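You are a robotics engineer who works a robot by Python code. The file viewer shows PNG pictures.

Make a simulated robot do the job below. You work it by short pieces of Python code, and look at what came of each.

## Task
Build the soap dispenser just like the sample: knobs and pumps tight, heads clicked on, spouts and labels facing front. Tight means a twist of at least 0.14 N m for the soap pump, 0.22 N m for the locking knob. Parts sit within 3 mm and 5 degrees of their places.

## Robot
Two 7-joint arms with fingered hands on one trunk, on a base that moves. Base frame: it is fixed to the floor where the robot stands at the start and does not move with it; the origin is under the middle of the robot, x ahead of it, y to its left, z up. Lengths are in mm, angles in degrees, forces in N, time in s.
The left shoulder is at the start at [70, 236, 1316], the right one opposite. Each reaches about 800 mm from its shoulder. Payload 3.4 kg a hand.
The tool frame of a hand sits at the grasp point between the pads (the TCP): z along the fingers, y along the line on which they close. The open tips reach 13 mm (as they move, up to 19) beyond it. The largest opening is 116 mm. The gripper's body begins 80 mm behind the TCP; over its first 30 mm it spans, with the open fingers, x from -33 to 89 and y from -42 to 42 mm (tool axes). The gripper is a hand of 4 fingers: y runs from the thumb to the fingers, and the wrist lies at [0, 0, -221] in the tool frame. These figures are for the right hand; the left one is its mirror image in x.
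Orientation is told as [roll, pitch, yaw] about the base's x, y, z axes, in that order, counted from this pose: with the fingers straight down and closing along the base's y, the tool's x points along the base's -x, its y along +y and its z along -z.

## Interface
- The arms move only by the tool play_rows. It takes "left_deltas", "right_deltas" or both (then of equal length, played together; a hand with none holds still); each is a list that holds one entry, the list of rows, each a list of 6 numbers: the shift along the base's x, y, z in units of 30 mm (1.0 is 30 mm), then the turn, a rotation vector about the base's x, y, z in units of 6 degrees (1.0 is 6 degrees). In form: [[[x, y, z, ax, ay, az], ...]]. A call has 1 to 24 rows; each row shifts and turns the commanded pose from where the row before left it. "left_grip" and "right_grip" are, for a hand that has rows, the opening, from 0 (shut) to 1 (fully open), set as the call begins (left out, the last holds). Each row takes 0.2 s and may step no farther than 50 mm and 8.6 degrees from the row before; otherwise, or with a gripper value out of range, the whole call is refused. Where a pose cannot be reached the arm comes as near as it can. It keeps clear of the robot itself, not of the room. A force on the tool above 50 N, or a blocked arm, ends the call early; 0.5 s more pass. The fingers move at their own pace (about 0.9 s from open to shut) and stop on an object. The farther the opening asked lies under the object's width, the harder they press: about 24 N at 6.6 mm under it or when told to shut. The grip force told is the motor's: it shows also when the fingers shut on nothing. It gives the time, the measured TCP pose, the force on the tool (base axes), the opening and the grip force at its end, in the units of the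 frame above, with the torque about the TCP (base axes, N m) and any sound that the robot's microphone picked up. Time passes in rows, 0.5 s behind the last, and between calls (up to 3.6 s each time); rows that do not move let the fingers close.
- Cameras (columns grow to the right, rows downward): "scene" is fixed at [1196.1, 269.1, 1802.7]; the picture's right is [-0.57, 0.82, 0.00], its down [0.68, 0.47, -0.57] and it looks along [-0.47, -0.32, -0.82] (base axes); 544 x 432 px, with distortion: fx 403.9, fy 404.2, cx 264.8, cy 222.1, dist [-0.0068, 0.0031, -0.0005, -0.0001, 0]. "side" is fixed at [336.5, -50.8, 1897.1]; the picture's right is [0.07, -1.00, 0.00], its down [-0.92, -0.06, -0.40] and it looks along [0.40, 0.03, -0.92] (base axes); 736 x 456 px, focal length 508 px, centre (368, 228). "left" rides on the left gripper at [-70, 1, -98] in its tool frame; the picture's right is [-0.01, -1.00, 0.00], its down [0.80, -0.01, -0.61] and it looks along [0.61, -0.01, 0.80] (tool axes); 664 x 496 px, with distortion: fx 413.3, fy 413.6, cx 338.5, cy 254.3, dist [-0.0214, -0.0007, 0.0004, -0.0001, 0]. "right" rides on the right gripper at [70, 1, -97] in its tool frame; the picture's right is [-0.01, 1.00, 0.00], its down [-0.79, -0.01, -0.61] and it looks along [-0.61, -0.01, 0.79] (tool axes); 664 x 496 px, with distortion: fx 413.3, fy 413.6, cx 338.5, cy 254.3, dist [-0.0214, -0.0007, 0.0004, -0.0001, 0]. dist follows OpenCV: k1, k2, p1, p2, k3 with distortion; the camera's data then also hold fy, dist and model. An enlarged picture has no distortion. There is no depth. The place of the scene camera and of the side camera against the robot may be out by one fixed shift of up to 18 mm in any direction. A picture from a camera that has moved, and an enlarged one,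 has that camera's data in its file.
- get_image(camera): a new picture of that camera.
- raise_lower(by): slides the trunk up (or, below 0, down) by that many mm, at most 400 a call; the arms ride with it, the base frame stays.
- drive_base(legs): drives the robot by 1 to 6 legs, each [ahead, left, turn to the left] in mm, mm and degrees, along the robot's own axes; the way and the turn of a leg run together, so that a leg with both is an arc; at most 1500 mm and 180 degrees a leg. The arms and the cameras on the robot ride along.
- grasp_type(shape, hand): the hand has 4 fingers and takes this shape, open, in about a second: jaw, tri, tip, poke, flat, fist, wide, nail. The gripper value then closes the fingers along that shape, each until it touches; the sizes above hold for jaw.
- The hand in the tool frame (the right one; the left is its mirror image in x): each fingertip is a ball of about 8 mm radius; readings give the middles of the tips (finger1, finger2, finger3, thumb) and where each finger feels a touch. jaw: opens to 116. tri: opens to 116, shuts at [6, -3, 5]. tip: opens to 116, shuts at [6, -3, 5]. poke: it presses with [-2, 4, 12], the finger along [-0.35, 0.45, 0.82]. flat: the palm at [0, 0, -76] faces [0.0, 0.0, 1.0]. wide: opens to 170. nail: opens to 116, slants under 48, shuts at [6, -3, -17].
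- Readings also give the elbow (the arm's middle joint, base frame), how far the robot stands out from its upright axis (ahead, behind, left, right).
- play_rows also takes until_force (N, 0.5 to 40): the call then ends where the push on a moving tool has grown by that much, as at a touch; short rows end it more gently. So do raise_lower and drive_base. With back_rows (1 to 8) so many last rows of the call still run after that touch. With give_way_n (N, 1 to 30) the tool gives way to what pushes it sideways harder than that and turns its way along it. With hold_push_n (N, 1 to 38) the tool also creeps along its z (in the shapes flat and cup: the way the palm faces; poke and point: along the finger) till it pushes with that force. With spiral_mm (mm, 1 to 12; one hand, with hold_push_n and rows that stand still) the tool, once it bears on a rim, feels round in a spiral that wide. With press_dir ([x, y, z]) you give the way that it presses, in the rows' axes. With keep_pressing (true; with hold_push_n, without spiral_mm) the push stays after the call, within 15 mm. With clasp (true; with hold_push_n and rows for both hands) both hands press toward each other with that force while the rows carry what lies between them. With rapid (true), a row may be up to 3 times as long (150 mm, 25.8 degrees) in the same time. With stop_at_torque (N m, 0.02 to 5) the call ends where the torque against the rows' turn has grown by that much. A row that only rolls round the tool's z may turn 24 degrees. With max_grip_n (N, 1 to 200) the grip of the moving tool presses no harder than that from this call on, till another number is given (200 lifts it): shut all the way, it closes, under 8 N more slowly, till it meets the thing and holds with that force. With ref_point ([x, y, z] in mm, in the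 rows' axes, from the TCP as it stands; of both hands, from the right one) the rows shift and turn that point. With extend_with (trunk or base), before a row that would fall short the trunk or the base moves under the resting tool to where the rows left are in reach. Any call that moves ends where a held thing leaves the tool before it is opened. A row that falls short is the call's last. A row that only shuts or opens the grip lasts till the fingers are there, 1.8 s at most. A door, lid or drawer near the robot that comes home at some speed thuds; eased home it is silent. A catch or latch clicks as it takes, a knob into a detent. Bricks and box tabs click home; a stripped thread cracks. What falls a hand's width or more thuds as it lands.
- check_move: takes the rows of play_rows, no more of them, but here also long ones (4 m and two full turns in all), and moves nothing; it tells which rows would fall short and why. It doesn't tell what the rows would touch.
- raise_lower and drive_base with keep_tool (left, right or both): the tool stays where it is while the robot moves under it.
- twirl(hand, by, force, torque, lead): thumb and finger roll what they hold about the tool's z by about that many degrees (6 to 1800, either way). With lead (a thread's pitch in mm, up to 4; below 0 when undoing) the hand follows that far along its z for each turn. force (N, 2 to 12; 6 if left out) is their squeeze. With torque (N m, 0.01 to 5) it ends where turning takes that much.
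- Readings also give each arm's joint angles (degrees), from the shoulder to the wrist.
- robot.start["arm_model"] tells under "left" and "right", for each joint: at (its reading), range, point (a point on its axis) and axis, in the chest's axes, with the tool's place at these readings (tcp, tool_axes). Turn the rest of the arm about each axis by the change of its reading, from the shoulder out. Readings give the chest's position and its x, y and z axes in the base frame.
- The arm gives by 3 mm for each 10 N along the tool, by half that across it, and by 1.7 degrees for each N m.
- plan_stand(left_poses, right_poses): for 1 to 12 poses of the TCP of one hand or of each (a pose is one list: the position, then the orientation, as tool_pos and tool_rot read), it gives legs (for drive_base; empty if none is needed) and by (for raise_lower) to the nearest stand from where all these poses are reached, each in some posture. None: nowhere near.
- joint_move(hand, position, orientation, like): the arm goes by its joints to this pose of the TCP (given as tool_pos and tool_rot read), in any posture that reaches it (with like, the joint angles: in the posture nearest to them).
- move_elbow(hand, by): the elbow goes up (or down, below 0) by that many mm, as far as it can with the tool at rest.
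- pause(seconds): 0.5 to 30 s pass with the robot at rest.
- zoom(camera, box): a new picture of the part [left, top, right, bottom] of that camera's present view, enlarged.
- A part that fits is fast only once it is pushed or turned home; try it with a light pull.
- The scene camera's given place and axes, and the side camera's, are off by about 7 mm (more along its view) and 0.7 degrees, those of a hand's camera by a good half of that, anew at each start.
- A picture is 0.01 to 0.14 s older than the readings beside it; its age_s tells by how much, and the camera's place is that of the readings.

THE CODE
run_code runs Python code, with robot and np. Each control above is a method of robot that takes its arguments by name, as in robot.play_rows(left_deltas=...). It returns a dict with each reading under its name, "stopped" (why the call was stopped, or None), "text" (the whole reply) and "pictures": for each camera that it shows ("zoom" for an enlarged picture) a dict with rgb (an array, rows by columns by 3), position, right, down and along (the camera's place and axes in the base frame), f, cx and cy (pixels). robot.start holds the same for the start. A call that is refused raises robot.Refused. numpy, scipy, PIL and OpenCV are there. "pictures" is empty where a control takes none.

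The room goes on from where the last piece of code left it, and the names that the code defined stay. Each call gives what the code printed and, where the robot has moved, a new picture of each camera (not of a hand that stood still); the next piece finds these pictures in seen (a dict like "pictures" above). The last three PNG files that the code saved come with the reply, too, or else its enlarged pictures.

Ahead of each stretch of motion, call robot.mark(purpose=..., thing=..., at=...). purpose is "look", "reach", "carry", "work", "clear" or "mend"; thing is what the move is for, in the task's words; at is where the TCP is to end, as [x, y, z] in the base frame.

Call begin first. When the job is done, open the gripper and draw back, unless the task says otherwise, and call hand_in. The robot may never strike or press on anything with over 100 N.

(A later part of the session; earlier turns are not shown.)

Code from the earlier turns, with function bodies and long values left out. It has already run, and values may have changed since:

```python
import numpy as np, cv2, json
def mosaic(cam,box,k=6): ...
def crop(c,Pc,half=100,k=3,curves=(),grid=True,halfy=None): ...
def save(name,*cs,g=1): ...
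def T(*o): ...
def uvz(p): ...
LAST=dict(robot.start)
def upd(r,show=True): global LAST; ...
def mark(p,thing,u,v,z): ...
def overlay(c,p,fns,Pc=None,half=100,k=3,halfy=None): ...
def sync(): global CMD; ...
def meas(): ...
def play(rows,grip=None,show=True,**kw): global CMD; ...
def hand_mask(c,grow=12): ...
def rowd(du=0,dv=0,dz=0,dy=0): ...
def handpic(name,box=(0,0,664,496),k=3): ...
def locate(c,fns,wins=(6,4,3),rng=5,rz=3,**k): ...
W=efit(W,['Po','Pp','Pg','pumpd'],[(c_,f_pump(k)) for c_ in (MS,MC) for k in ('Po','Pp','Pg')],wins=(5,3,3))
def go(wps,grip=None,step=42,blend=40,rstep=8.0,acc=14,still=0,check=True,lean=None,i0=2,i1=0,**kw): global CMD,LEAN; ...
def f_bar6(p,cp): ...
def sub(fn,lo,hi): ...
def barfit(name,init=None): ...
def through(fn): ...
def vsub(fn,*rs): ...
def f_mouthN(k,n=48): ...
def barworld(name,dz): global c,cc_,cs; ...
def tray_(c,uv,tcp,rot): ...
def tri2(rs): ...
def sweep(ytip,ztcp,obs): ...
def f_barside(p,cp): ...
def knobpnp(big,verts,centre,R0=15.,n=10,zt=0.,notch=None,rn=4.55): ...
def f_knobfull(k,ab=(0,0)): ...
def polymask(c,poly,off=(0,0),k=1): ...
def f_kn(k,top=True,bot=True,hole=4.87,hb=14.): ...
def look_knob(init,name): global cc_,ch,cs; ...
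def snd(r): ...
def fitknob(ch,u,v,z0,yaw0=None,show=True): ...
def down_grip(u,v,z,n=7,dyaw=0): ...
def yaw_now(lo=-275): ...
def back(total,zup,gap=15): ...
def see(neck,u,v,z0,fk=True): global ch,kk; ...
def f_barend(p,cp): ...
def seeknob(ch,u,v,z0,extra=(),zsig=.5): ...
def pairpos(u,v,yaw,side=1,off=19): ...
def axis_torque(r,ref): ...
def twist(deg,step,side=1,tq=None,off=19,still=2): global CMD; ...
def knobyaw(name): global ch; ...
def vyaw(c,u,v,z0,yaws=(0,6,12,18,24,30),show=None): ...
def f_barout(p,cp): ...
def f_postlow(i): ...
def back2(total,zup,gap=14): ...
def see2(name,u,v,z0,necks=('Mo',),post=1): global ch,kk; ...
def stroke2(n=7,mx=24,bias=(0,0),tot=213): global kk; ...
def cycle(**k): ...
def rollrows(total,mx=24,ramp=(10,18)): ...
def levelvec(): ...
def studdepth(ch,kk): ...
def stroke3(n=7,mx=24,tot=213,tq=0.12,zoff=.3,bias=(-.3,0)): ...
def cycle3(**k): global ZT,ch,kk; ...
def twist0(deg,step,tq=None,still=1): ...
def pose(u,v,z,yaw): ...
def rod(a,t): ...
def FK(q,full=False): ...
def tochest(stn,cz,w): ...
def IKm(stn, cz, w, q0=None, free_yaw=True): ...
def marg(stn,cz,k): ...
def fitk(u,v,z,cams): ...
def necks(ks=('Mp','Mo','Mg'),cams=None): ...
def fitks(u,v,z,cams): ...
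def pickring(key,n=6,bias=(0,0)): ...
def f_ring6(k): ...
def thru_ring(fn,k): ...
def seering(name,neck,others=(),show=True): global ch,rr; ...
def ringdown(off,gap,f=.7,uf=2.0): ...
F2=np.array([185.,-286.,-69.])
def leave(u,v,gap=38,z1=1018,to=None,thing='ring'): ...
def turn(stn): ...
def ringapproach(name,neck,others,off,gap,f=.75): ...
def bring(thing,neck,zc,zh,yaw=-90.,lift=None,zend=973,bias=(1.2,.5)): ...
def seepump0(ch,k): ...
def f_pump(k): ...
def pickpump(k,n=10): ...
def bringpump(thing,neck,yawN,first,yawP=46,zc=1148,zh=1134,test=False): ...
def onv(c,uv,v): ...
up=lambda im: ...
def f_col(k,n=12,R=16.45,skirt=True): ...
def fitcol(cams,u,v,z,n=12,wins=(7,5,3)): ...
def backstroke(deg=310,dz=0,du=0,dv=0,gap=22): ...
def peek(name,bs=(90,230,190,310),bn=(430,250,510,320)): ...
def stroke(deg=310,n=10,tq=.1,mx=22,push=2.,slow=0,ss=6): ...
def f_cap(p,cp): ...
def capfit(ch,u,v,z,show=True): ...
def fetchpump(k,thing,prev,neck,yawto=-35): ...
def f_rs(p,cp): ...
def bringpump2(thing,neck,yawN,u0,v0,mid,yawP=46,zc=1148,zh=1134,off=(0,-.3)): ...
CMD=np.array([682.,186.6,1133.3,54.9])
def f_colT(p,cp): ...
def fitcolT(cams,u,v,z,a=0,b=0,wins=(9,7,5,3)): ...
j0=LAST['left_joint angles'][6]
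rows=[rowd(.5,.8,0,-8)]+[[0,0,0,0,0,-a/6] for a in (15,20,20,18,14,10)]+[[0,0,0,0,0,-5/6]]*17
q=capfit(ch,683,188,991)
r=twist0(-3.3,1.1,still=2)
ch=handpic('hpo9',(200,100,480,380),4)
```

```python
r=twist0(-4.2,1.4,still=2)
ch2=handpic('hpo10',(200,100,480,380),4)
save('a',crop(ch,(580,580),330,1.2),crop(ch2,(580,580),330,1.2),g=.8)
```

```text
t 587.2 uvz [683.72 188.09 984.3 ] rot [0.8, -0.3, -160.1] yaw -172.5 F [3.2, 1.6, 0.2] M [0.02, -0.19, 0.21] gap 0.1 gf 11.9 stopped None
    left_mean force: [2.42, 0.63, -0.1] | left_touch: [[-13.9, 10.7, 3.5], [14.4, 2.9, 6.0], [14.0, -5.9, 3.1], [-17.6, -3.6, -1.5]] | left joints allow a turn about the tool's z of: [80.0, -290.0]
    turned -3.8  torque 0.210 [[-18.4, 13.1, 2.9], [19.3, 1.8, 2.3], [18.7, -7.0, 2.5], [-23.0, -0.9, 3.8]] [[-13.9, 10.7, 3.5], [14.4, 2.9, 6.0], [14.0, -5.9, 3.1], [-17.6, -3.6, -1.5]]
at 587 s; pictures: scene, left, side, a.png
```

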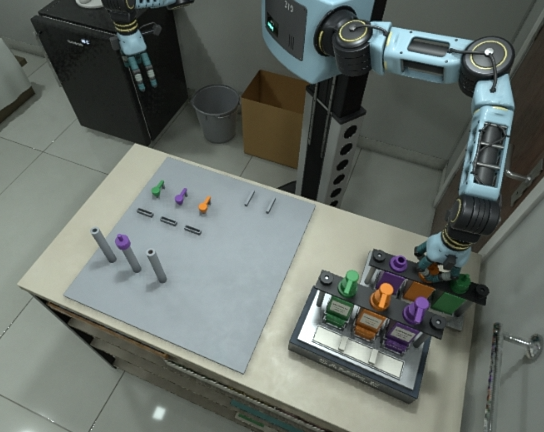

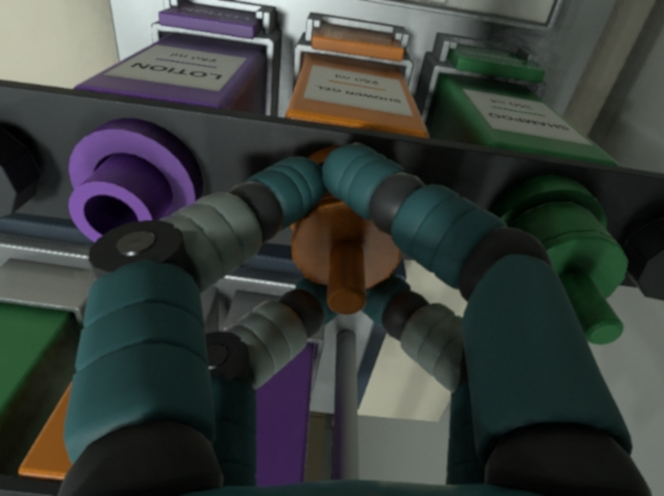

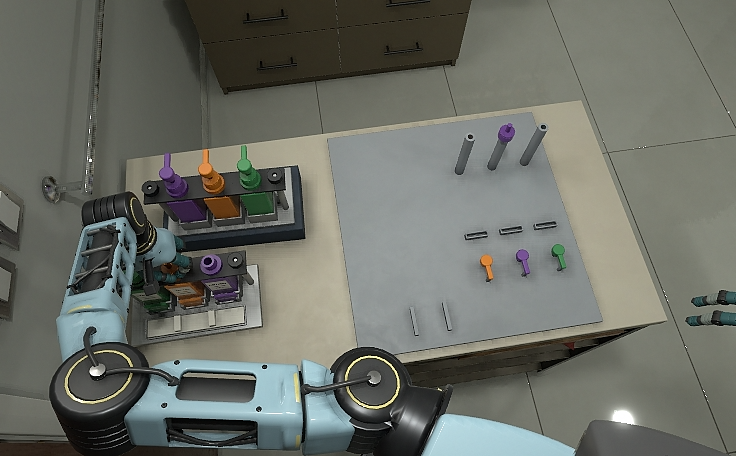

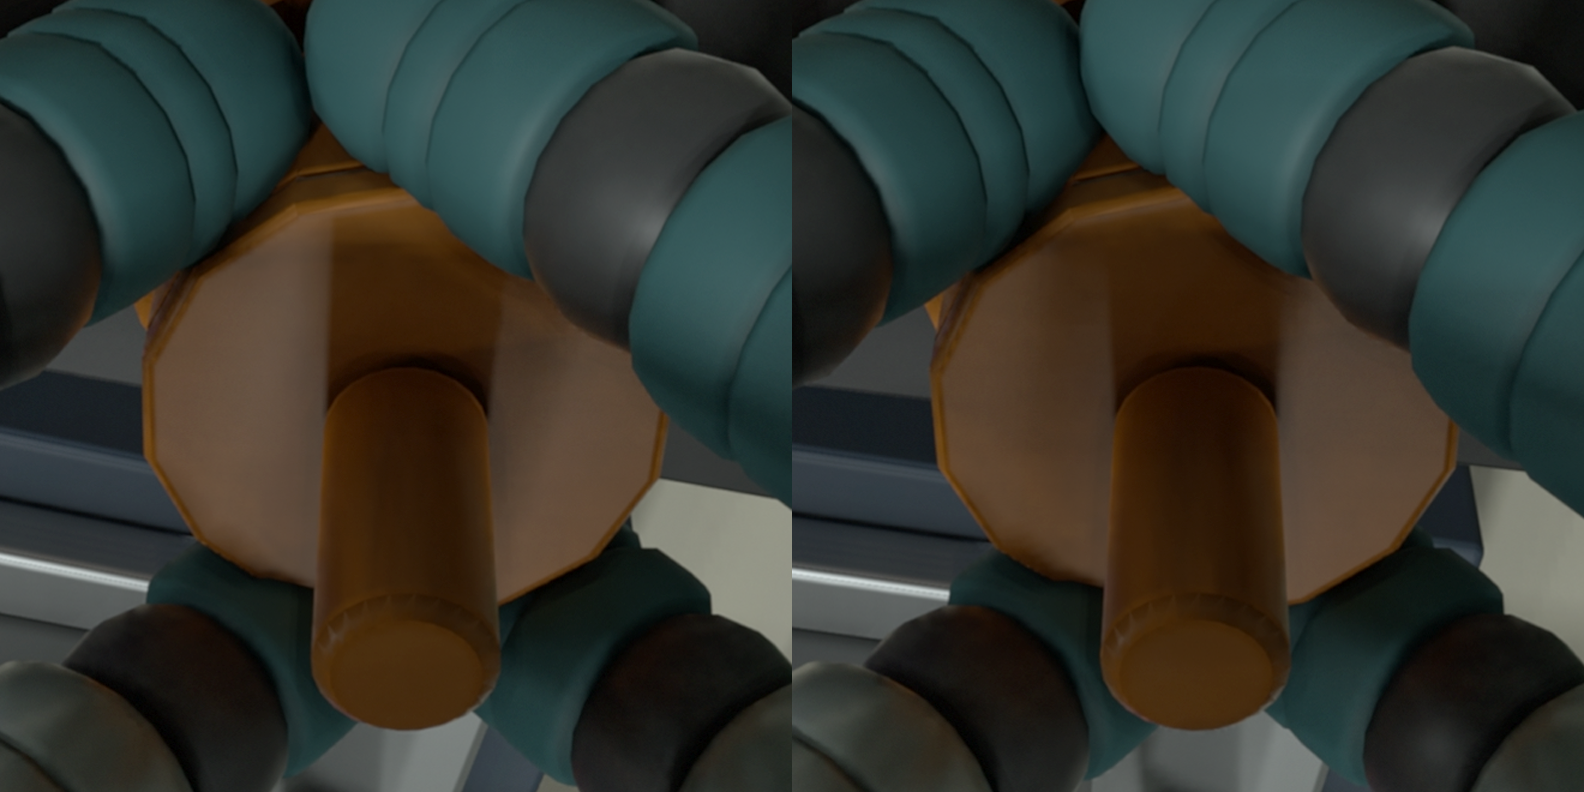

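```python
r=upd(robot.pause(seconds=.5)); tq=r['left_wrist_torque'][2]
assert tq>.16
print(np.round(meas(),1))
u,v=W['Pp'][:2]
def fetchpump(k,thing,prev,neck,yawto=-35):
    u0,v0=W[neck][:2]
    mark('clear',prev,u0,v0,1045)
    r=play([[0.]*6],grip=38); snd(r); sync()
    y0=CMD[3]; y0=y0-360 if (y0>0 and r['left_joint angles'][6]<0) else y0; CMD[3]=y0
    u,v=W[k][:2]
    mark('reach',thing,u,v,977)
    r=go([(CMD[0],CMD[1],1018,y0),(CMD[0],CMD[1],1052,y0+(yawto-y0)*.25),(692,30,1052,yawto)],blend=[10,14]); assert not r['stopped']
    r=turn(F2); assert not r['stopped']
    r=go([(u-22,v+40,1052,-42),(u,v,1040,-31),(u,v,1010,-31)],blend=14,still=1); assert not r['stopped']
    return r
r=fetchpump('Pp','purple soap pump','orange soap pump','Mo',yawto=-75)
ch=handpic('hpp0',(0,0,664,496),2); hand_mask(ch); q=seepump0(ch,'Pp')
cs=mosaic('side',[95,245,270,345],6); cn=mosaic('scene',[360,238,500,325],6); cs['id']='cs12'; cn['id']='cn12'
q2=fitcol([cs,cn],683,188,991,14); W['Co']=q2['C'].copy(); necks(('Mp',),cams=[cs,cn])
save('a',overlay(ch,q,[f_pump('Pp')],half=200,k=2),g=.8); save('b',cs,cn,g=.8)
```

```text
t 587.7 uvz [683.7  187.99 984.3 ] rot [0.8, -0.3, -160.1] yaw -172.5 F [2.2, 0.7, -0.4] M [-0.01, -0.2, 0.21] gap 0.1 gf 12.4 stopped None
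    left_mean force: [2.94, 0.73, -0.22] | left_touch: [[-13.8, 11.4, 3.2], [13.7, 3.1, 5.7], [13.4, -5.3, 3.3], [-18.2, -4.8, -2.5]]
[ 683.7  188.   984.3 -172.5]
t 588.9 uvz [682.95 187.85 984.4 ] rot [0.8, -0.6, -160.7] yaw -173.1 F [0.5, 0.1, 0.0] M [-0.01, 0.05, -0.02] gap 41.1 gf 0.0 stopped None
    left_mean force: [1.28, 0.03, -0.42] | left joints allow a turn about the tool's z of: [80.0, -290.0]
t 592.5 uvz [ 691.63   30.53 1054.2 ] rot [-0.3, 0.3, -62.5] yaw -74.9 F [-0.7, -0.2, 0.3] M [0.02, 0.0, -0.03] gap 40.2 gf 0.1 stopped None
    left joints allow a turn about the tool's z of: [210.0, -160.0]
    rows 15 meas-cmd [-0.37  0.53  2.2   0.12] tilt [-0.3  0.3]
t 594.6 uvz [ 790.5 -297.5 1052.9] rot [-0.3, 0.3, -94.1] yaw -106.5 F [0.2, -0.2, -0.3] M [0.01, 0.04, -0.02] gap 40.2 gf 0.1 stopped None
stand [ 180.65 -281.48  -69.48] TCP [ 790.5  -297.5  1052.9  -106.48] chest z 1278.8
t 597.9 uvz [ 884.82 -516.61 1009.8 ] rot [-0.2, 0.4, -18.7] yaw -31.1 F [-0.6, 0.4, 0.8] M [-0.01, 0.02, 0.0] gap 40.2 gf 0.0 stopped None
    left joints allow a turn about the tool's z of: [290.0, -50.0]
    rows 14 meas-cmd [ 1.3   0.02 -0.2  -0.08] tilt [-0.2  0.4]
Pp [ 883.51 -516.64    0.5 ] TCP [ 883.1  -516.43 1011.14  -31.1 ]
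14 [682.86 188.51  26.53 991.33] score 109.8
Mp [682.83 119.13 987.25]
at 598 s; pictures: scene, right, left, side, a.png, b.png
```

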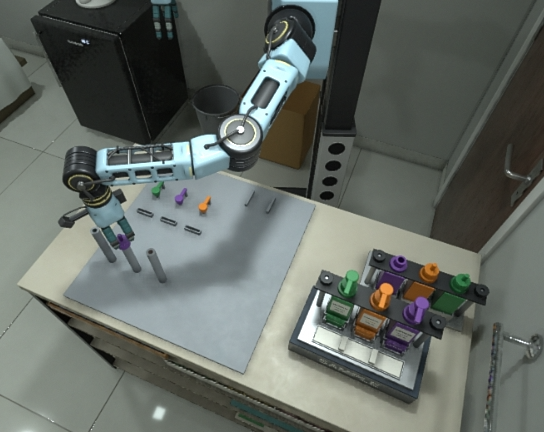

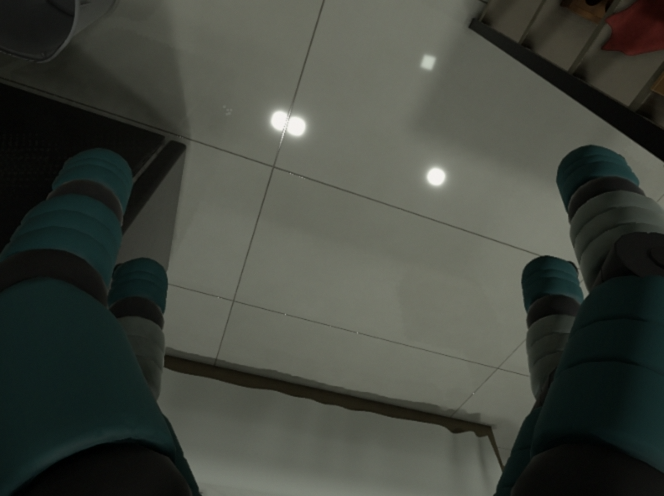

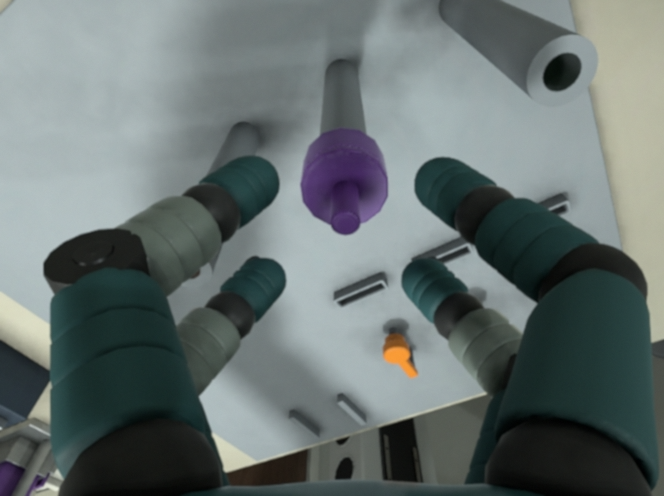

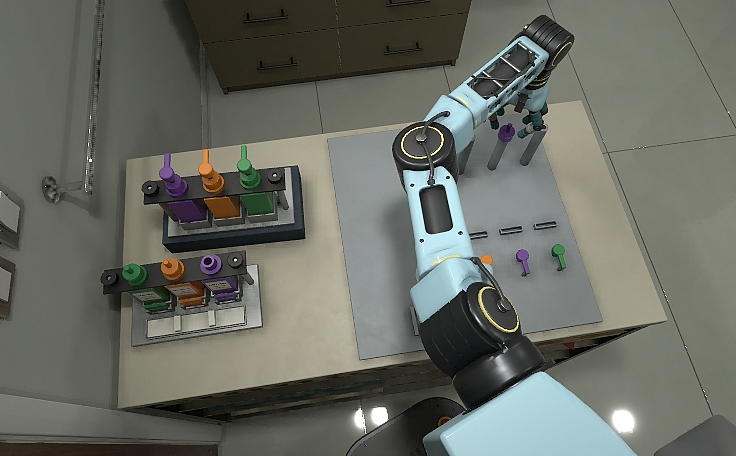

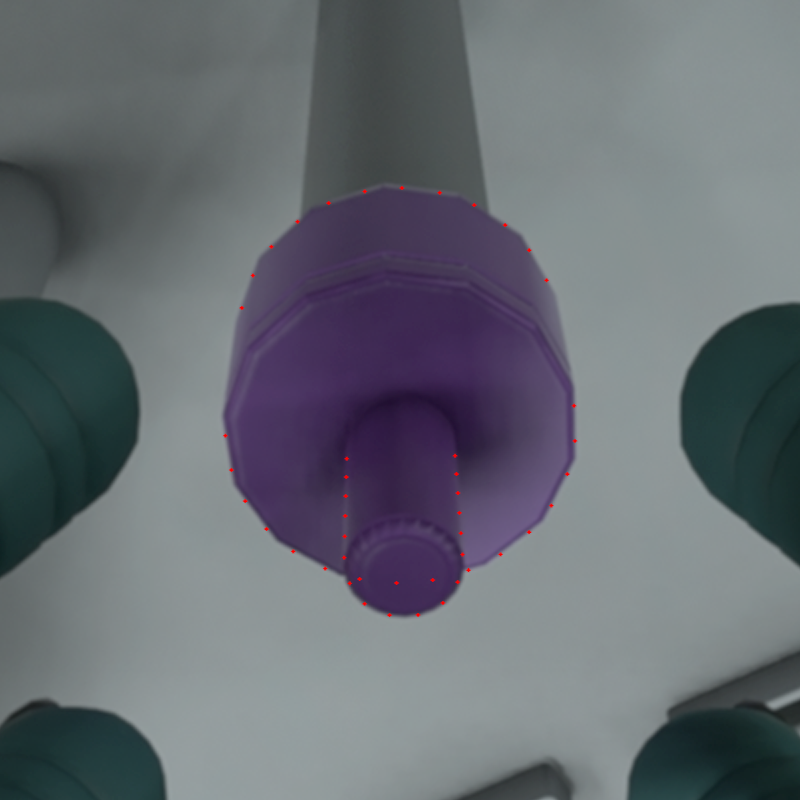

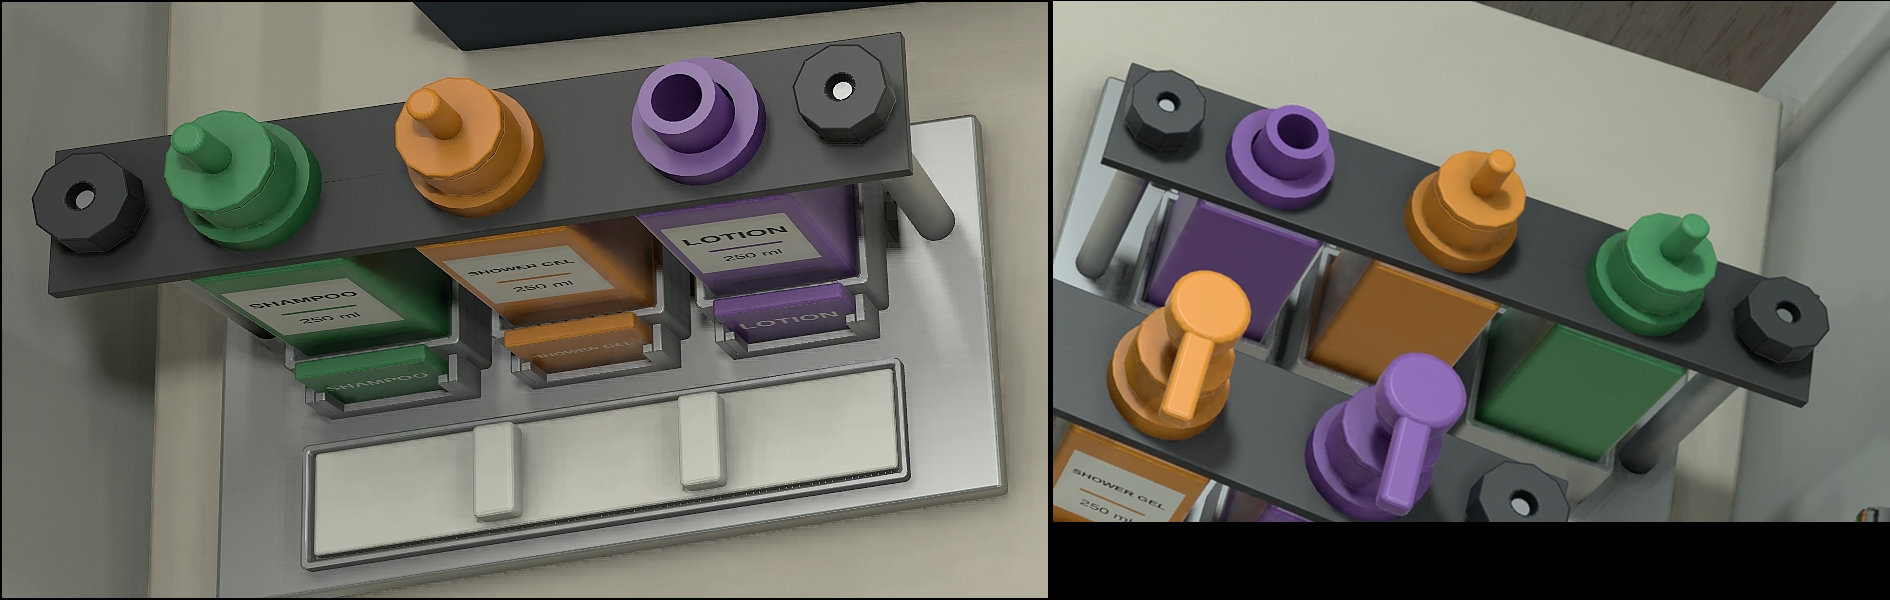

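```python
r=pickpump('Pp',n=9)
t=r.get('left_touch'); assert isinstance(t,list) and len(t)==4, t
pu,pv=CMD[:2]; print(CMD)
bringpump('purple soap pump','Mp',50,[(pu,pv,1140,-31),(835,-440,1148,-15)],test=True)
mark('carry','purple soap pump',*W['Mp'][:2],1003)
r=bringpump2('purple soap pump','Mp',50,pu,pv,(835,-440,1148,-15),off=(1,.3))
print(CMD,meas())
cs=mosaic('side',[135,210,265,305],6); cn=mosaic('scene',[365,190,475,295],6); cs['id']='cs13'; cn['id']='cn13'
ch=handpic('hpp2',(140,0,560,330),3); hand_mask(ch)
save('a',cs,cn); save('b',ch)
```

```text
t 599.2 uvz [ 883.7  -516.57  975.4 ] rot [-0.1, -0.1, -18.7] yaw -31.1 F [-0.7, 0.6, -0.7] M [0.02, -0.02, -0.01] gap 26.9 gf 0.1 stopped None
    left joints allow a turn about the tool's z of: [280.0, -50.0]
None
t 600.8 uvz [ 883.68 -516.67  975.6 ] rot [-0.1, -0.1, -18.7] yaw -31.1 F [-0.7, 0.0, -0.4] M [-0.02, 0.01, -0.01] gap 8.2 gf 9.3 stopped None
    left_mean force: [0.04, -0.03, 0.12] | left_touch: [[-14.1, 8.8, 4.5], [13.8, 8.9, 3.1], [12.8, -9.3, 3.3], [-14.6, -6.9, 3.9]] | left joints allow a turn about the tool's z of: [280.0, -50.0]
    tips [[-19.2, 11.2, 3.9], [18.9, 10.4, 4.6], [18.7, -11.3, 3.8], [-18.4, -10.2, 4.0]]
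[[-14.1, 8.8, 4.5], [13.8, 8.9, 3.1], [12.8, -9.3, 3.3], [-14.6, -6.9, 3.9]]
[ 883.33 -516.55  977.3   -31.1 ]
every row is in reach
every row is in reach
t 604.6 uvz [ 784.43 -289.71 1148.1 ] rot [0.1, 0.1, 27.2] yaw 14.8 F [-0.9, -0.1, 0.2] M [-0.03, -0.01, 0.0] gap 7.7 gf 6.4 stopped None
    left_touch: [[-13.8, 7.6, 3.1], [13.8, 7.8, 2.9], [12.4, -7.6, 4.2], [-15.8, -7.2, 3.7]] | left joints allow a turn about the tool's z of: [330.0, -20.0]
    rows 16 meas-cmd [-0.7  -0.62  0.1   0.  ] tilt [0.1 0.1]
[[-19.1, 10.1, 3.6], [19.5, 10.3, 3.4], [19.4, -11.1, 4.4], [-18.4, -10.2, 4.0]] [60.1, 133.1, -61.2, 112.8, 110.7, -87.7, 158.4]
t 607.4 uvz [ 689.42   28.86 1148.6 ] rot [0.2, 0.2, 58.3] yaw 45.9 F [0.4, 0.7, -0.4] M [0.01, -0.02, -0.02] gap 7.3 gf 6.6 stopped None
    left_touch: [[-13.5, 7.8, 3.8], [14.3, 8.6, 3.4], [13.1, -7.5, 3.8], [-14.8, -6.8, 3.6]]
stand [ 172.49 -281.83  -37.88] TCP [ 689.42   28.86 1148.6    45.92] chest z 1276.0
t 609.6 uvz [ 683.62  119.51 1134.5 ] rot [0.3, 0.0, 62.4] yaw 50.0 F [-0.6, -0.3, 0.1] M [0.02, 0.0, 0.01] gap 7.1 gf 6.9 stopped None
    left_mean force: [0.05, 0.18, -0.31] | left_touch: [[-13.8, 7.6, 4.2], [13.6, 8.6, 3.8], [13.2, -7.9, 3.1], [-15.8, -7.0, 3.4]] | left joints allow a turn about the tool's z of: [320.0, -40.0]
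    rows 8 meas-cmd [-0.21  0.08  0.5   0.02] tilt [0.3 0. ]
[62.1, 136.8, -70.5, 101.8, 109.3, -85.7, 145.9]
[ 683.83  119.43 1134.     50.  ] [ 683.62  119.51 1134.5    50.02]
at 610 s; pictures: scene, right, left, side, a.png, b.png
```

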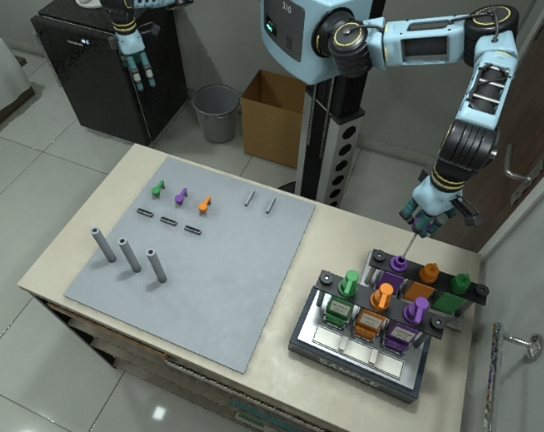

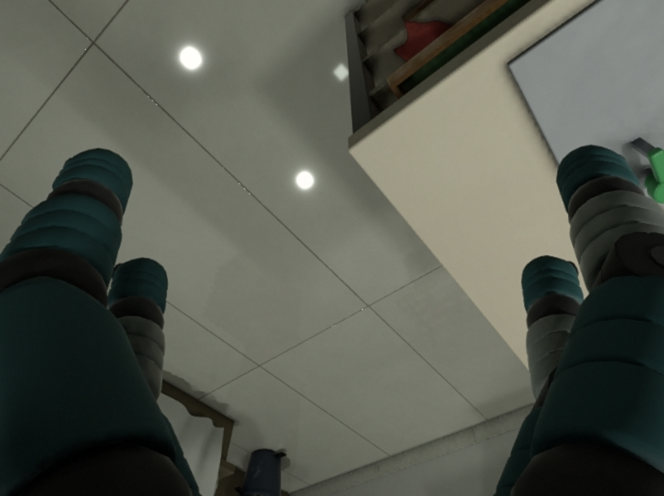

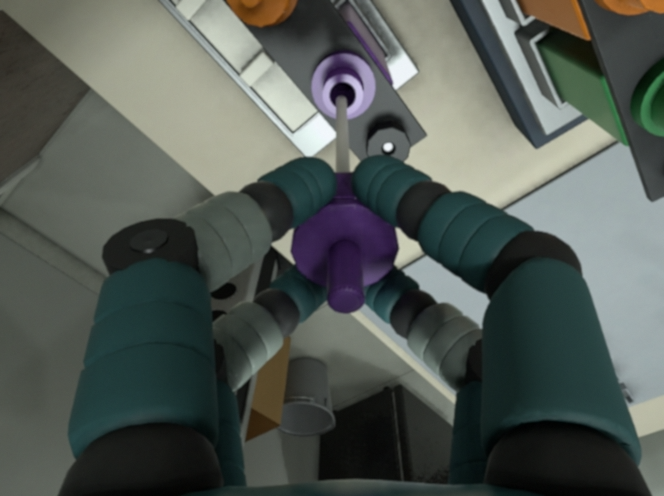

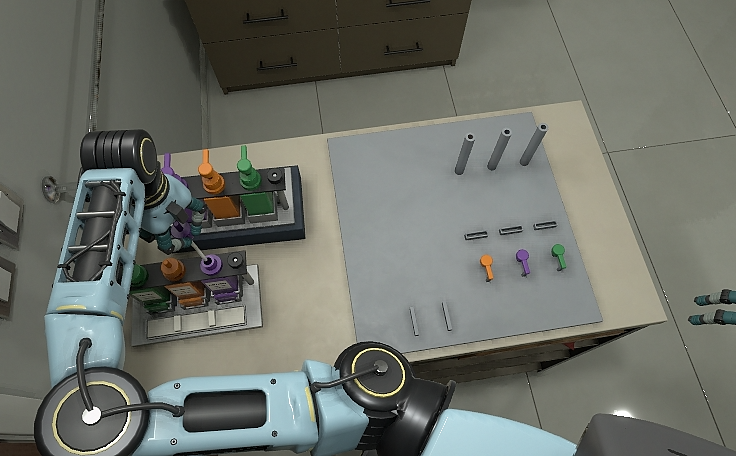

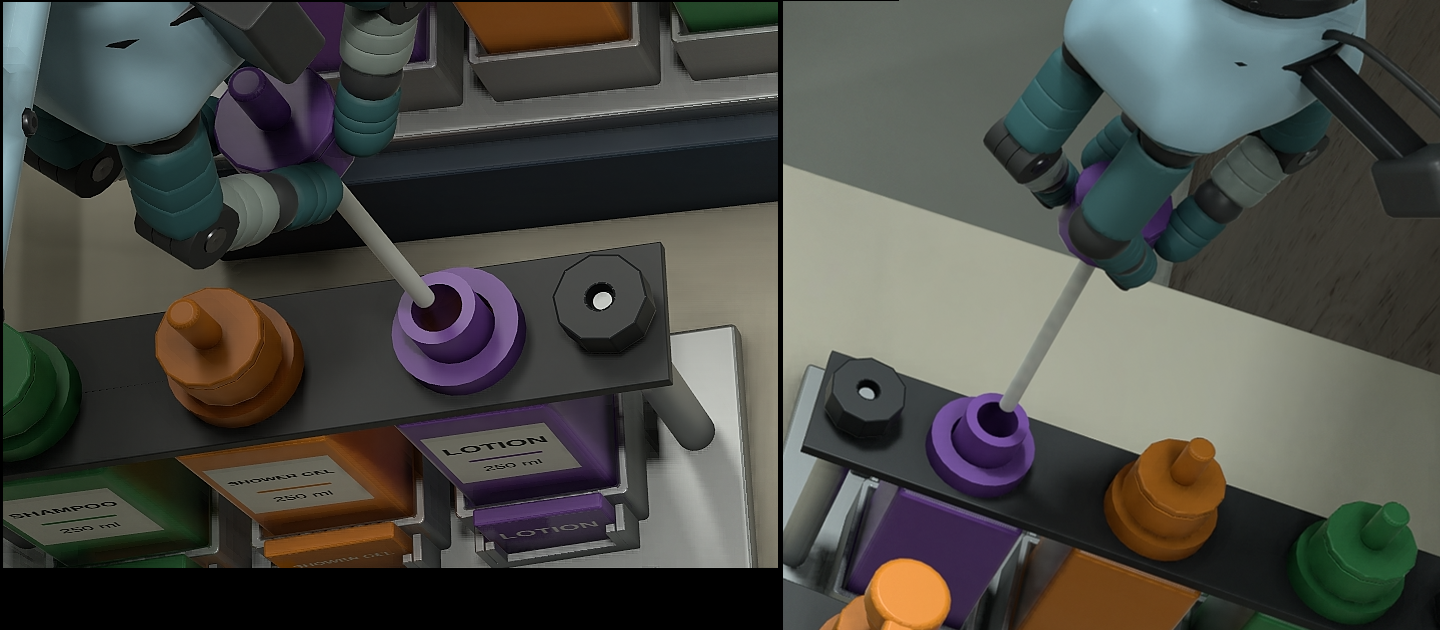

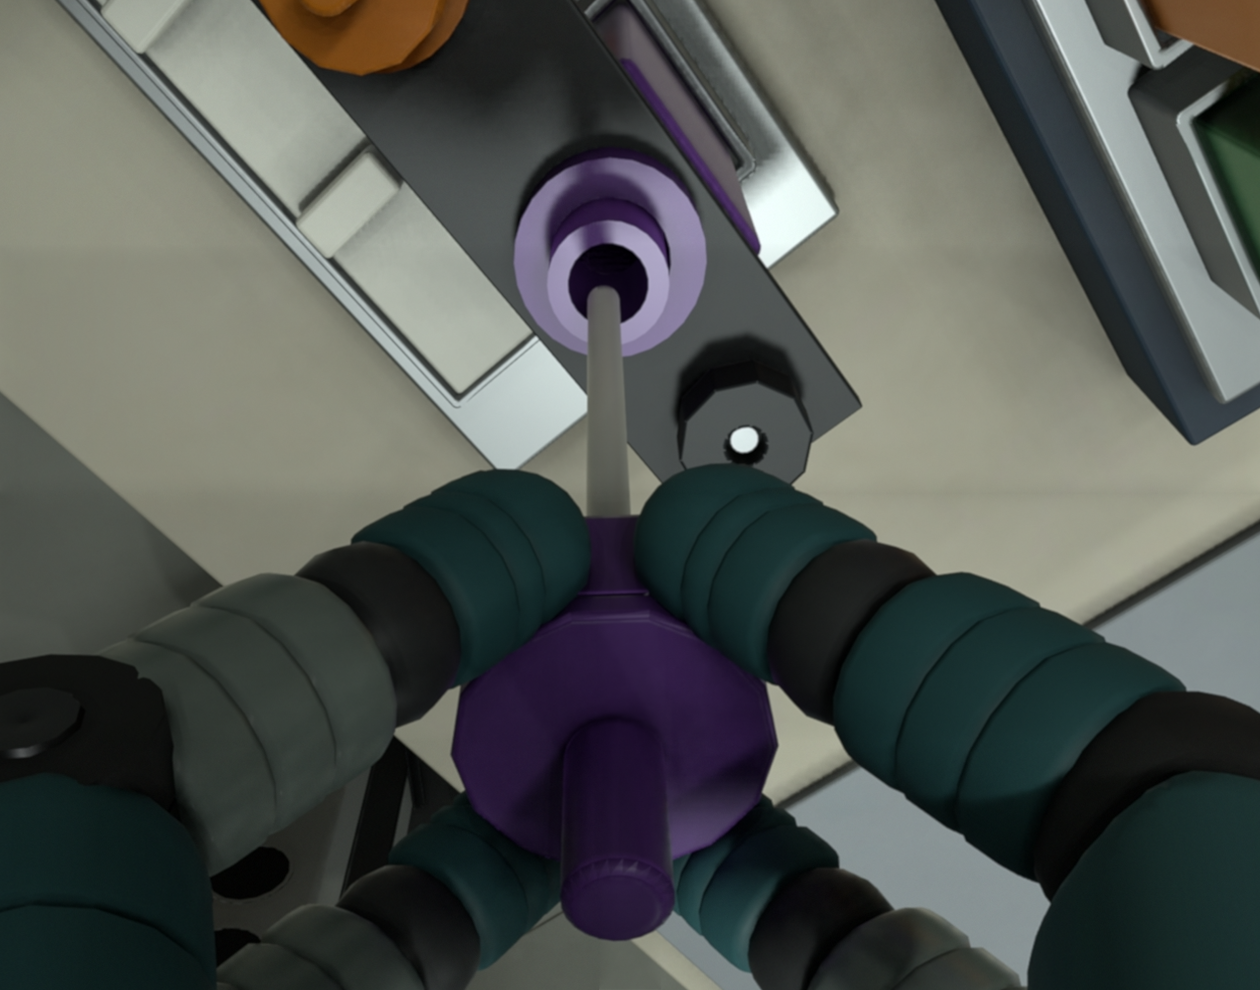

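```python
p,e=T((cs,(424,297)),(cn,(1008-780,403))); tip=uvz(p); print('tip',tip,e,W['Mp'])
q=locate(ch,[f_mouthN('Mp'),f_barout]); hc=CMD.copy()
q=fitcolT([cs,cn],hc[0],hc[1],1138.5); C=q['C']
assert np.linalg.norm(tip[:2]-W['Mp'][:2])<2.5 and np.linalg.norm(C[:2]-hc[:2])<2.5
CMD=np.r_[(C[:2]+hc[:2])/2,hc[2],hc[3]]; nu,nv=W['Mp'][:2]; print(CMD)
r=go([((nu+CMD[0])/2,(nv+CMD[1])/2,1100,52),(nu,nv,1009.5,61)],blend=20,acc=6,step=26,still=2)
print(r['left_joint angles'],r['left_fingertips'])
cs,cn,ch=peek('pp3',(155,220,255,300),(365,225,445,295))
q=fitcolT([cs,cn],nu,nv,1014)
save('a',overlay(cs,q,[f_colT],half=110,k=3.5),overlay(cn,q,[f_colT],half=110,k=3.5),g=.6)
```

```text
tip [682.08 119.66 998.99] [0.2, 0.2] [682.83 119.13 987.25]
fit [(69, 0.23), (51, 0.41)]
dp [-1.92 -1.14  0.87] [ 0.05 -0.22 -0.2 ] sd [0.29 0.33 0.49 0.13 0.1  0.09]
true TCP [ 682.49  118.13 1134.73   49.91]
[ 683.16  119.02    3.86 1138.43    0.68    1.49] score 68.2
[ 682.83  118.58 1134.73   49.91]
t 612.5 uvz [ 684.37  119.66 1007.8 ] rot [0.3, 0.0, 73.4] yaw 61.0 F [0.0, 0.6, -0.1] M [0.0, -0.01, 0.01] gap 8.8 gf 6.1 stopped None
    left_mean force: [0.22, 0.24, -0.31] | left_touch: [[-13.8, 7.8, 2.8], [13.8, 8.6, 2.8], [13.7, -7.6, 3.2], [-14.5, -5.9, 2.5]] | left joints allow a turn about the tool's z of: [330.0, -10.0]
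    rows 11 meas-cmd [ 1.54  0.52 -1.7   0.02] tilt [0.3 0. ]
[63.7, 130.7, -90.5, 102.7, 103.0, -66.8, 158.1] [[-19.1, 10.3, 3.8], [18.5, 10.6, 4.0], [18.9, -10.5, 3.1], [-19.0, -8.2, 4.8]]
[ 683.61  120.48   26.71 1013.44    0.47    0.13] score 71.7
at 612 s; pictures: scene, left, side, a.png
```

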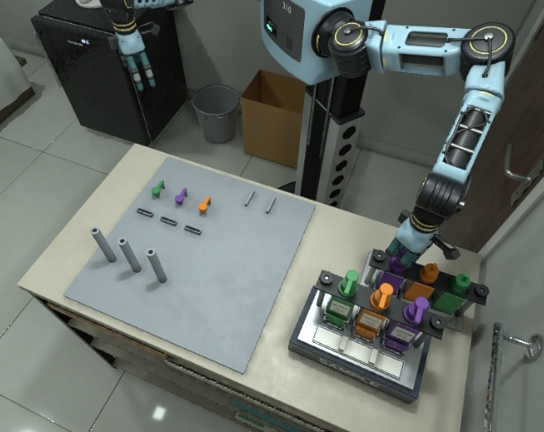

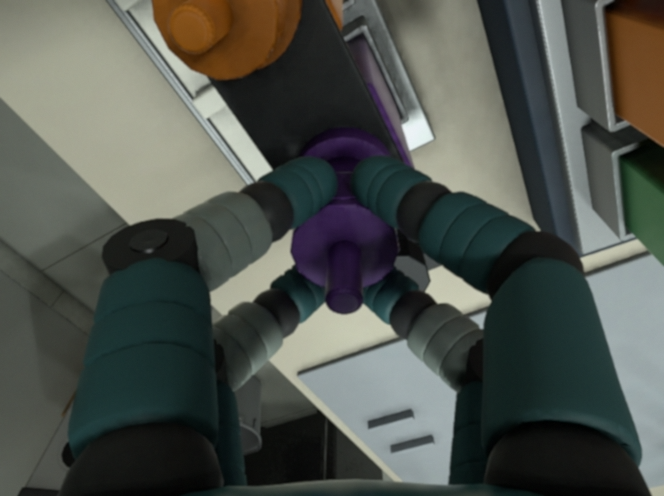

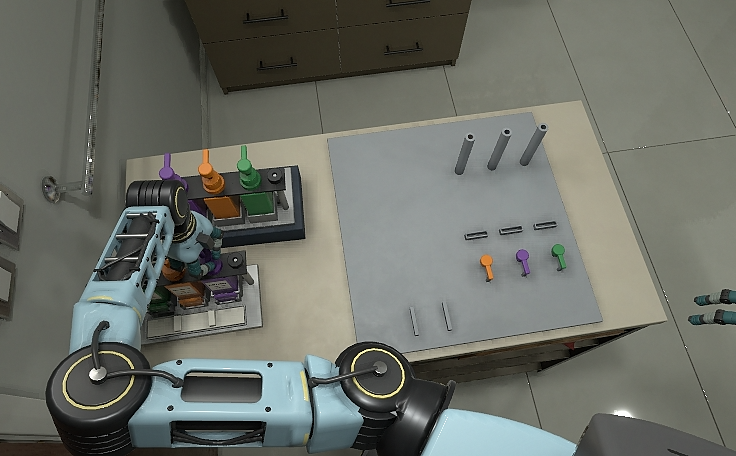

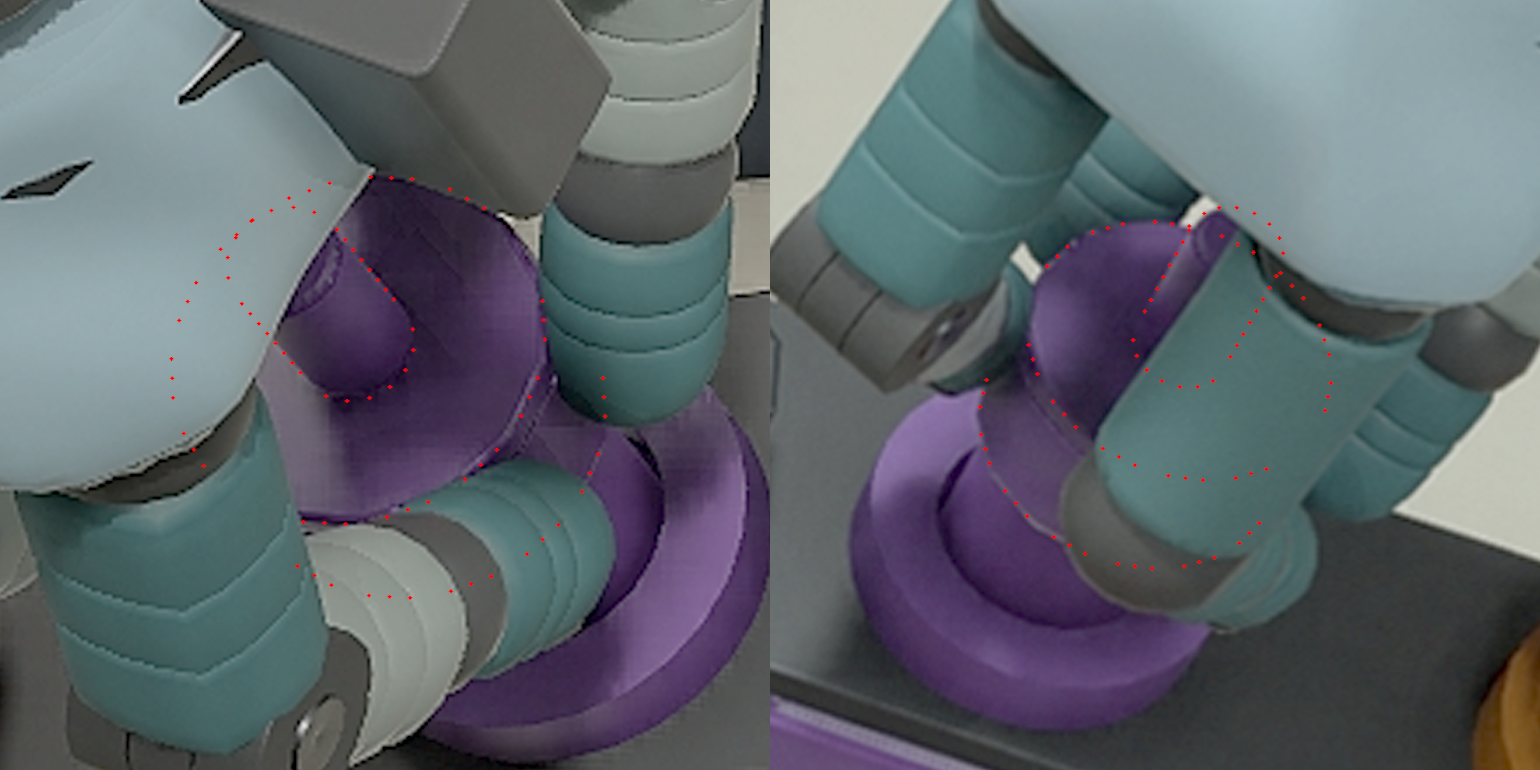

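```python
rows=[rowd(-.25,-.6,-1.5),rowd(-.1,-.25,-2)]+[rowd(0,0,-2.5)]*3+[rowd(0,0,-2)]*4
r=play(rows,until_force=2.5); snd(r); print(r['left_fingertips'],meas())
cs,cn,ch=peek('pp4',(155,220,255,300),(365,225,445,295))
q=fitcolT([cs,cn],nu,nv,meas()[2]+5.3)
save('a',overlay(cs,q,[f_colT],half=110,k=3.5),overlay(cn,q,[f_colT],half=110,k=3.5),g=.6)
```

```text
t 614.1 uvz [ 685.24  118.96 1002.1 ] rot [0.3, 0.1, 73.3] yaw 60.9 F [0.6, -0.3, 1.0] M [0.0, -0.01, 0.0] gap 9.2 gf 7.4 stopped stopped in row 6 (left hand): the force on the tool changed by as much as was asked; the commanded pose now lies on the row's line, as far along as the tool got
    left_touch: [[-13.4, 8.2, 2.7], [14.5, 7.3, 3.0], [13.6, -7.7, 3.4], [-15.0, -7.2, 3.5]] | left joints allow a turn about the tool's z of: [330.0, -10.0] | stopped in row 6 (left hand): the force on the tool changed by as much as was asked; the commanded pose now lies on the row's line, as far along as the tool got
[[-18.8, 9.7, 3.3], [19.4, 9.6, 2.7], [18.7, -11.1, 3.1], [-19.8, -10.0, 4.1]] [ 685.24  118.96 1002.1    60.92]
[ 684.52  118.69   12.52 1006.32    0.33    1.22] score 57.7
at 614 s; pictures: scene, left, side, a.png
```

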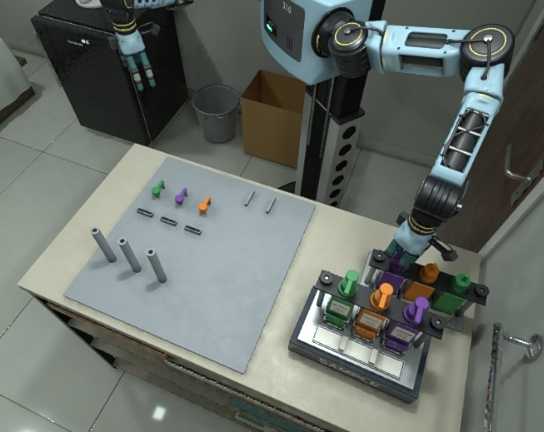

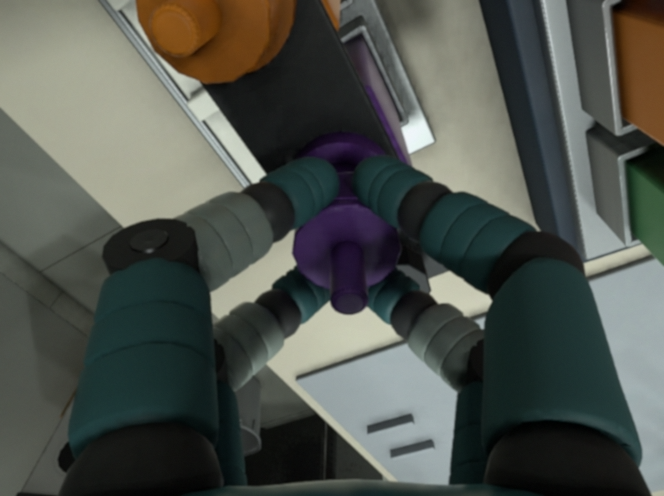

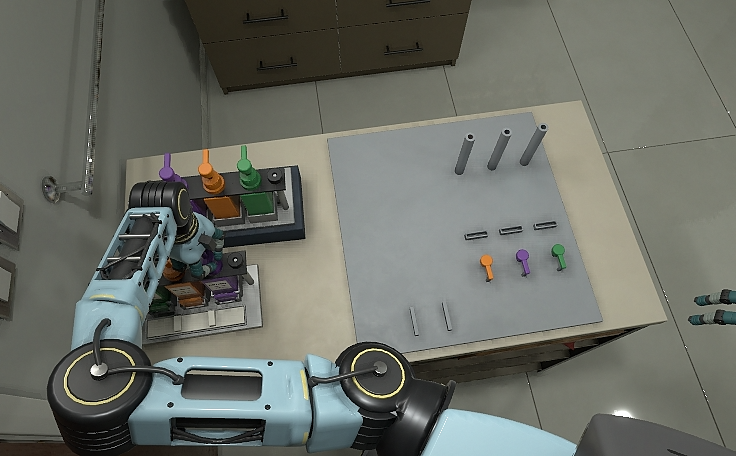

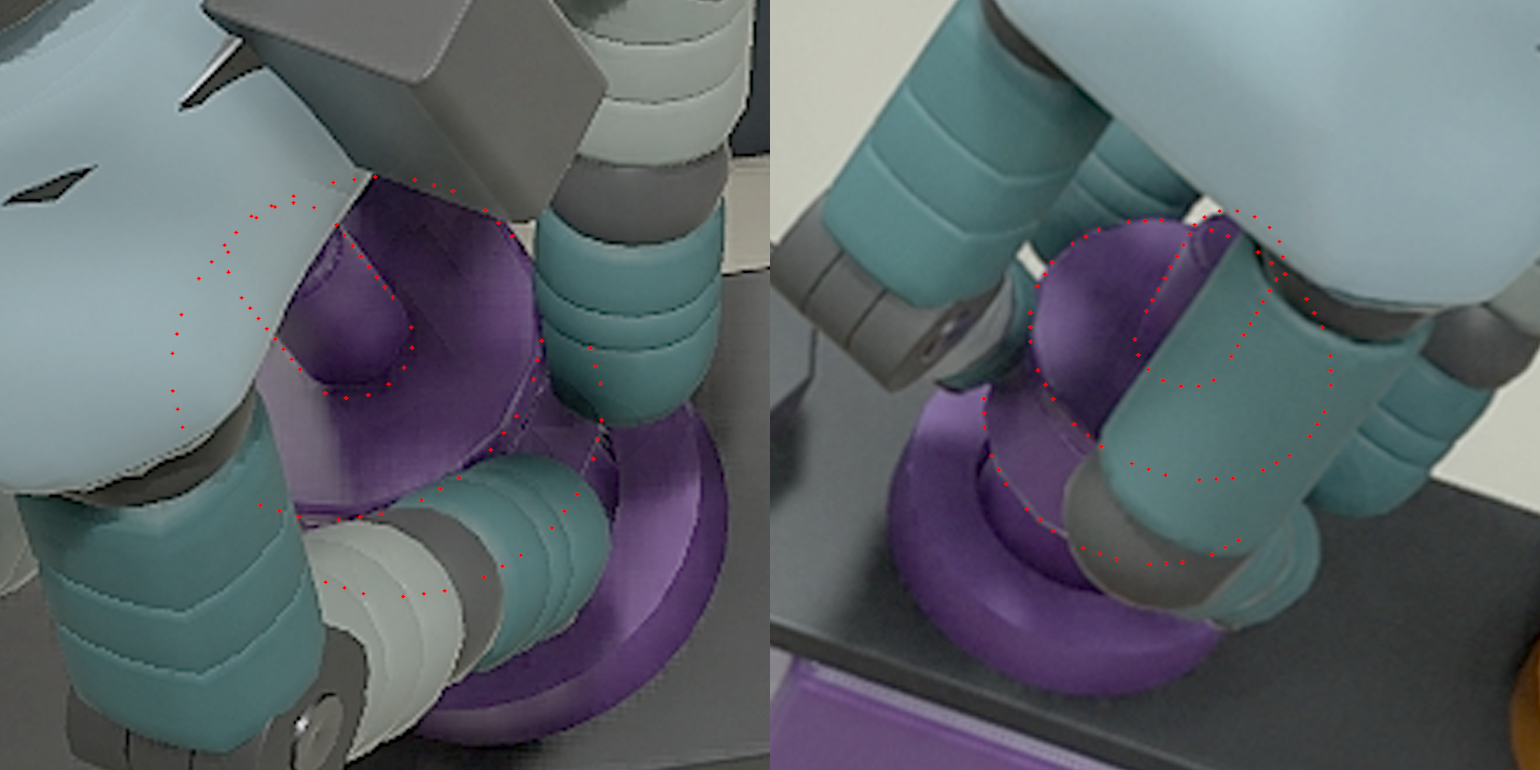

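```python
rows=[rowd(-.8,0,.4),rowd(-.5,0,-.2),rowd(0,0,-1)]+[rowd(0,0,-2)]*5
r=play(rows,until_force=2.5); snd(r); print(r['left_fingertips'],meas())
cs,cn,ch=peek('pp5',(155,220,255,300),(365,225,445,295))
q=fitcolT([cs,cn],nu,nv,meas()[2]+5.5)
save('a',overlay(cs,q,[f_colT],half=110,k=3.5),overlay(cn,q,[f_colT],half=110,k=3.5),g=.6)
```

```text
t 616.4 uvz [684.46 118.2  994.6 ] rot [0.3, 0.0, 73.4] yaw 61.0 F [0.3, 1.1, 0.4] M [0.05, 0.03, 0.02] gap 7.9 gf 8.3 stopped stopped in row 8 (left hand): the force on the tool changed by as much as was asked; the commanded pose now lies on the row's line, as far along as the tool got
    left_touch: [[-13.6, 8.0, 3.4], [13.9, 8.6, 2.6], [12.8, -7.9, 3.2], [-15.1, -5.2, 4.6]] | left joints allow a turn about the tool's z of: [330.0, -10.0] | stopped in row 8 (left hand): the force on the tool changed by as much as was asked; the commanded pose now lies on the row's line, as far along as the tool got
[[-18.8, 9.7, 3.3], [19.1, 11.6, 3.9], [19.2, -10.3, 2.9], [-19.0, -8.0, 4.0]] [684.46 118.2  994.6   61.02]
[ 682.81  118.68   14.21 1000.14    0.32    0.27] score 61.7
at 616 s; pictures: scene, left, side, a.png
```

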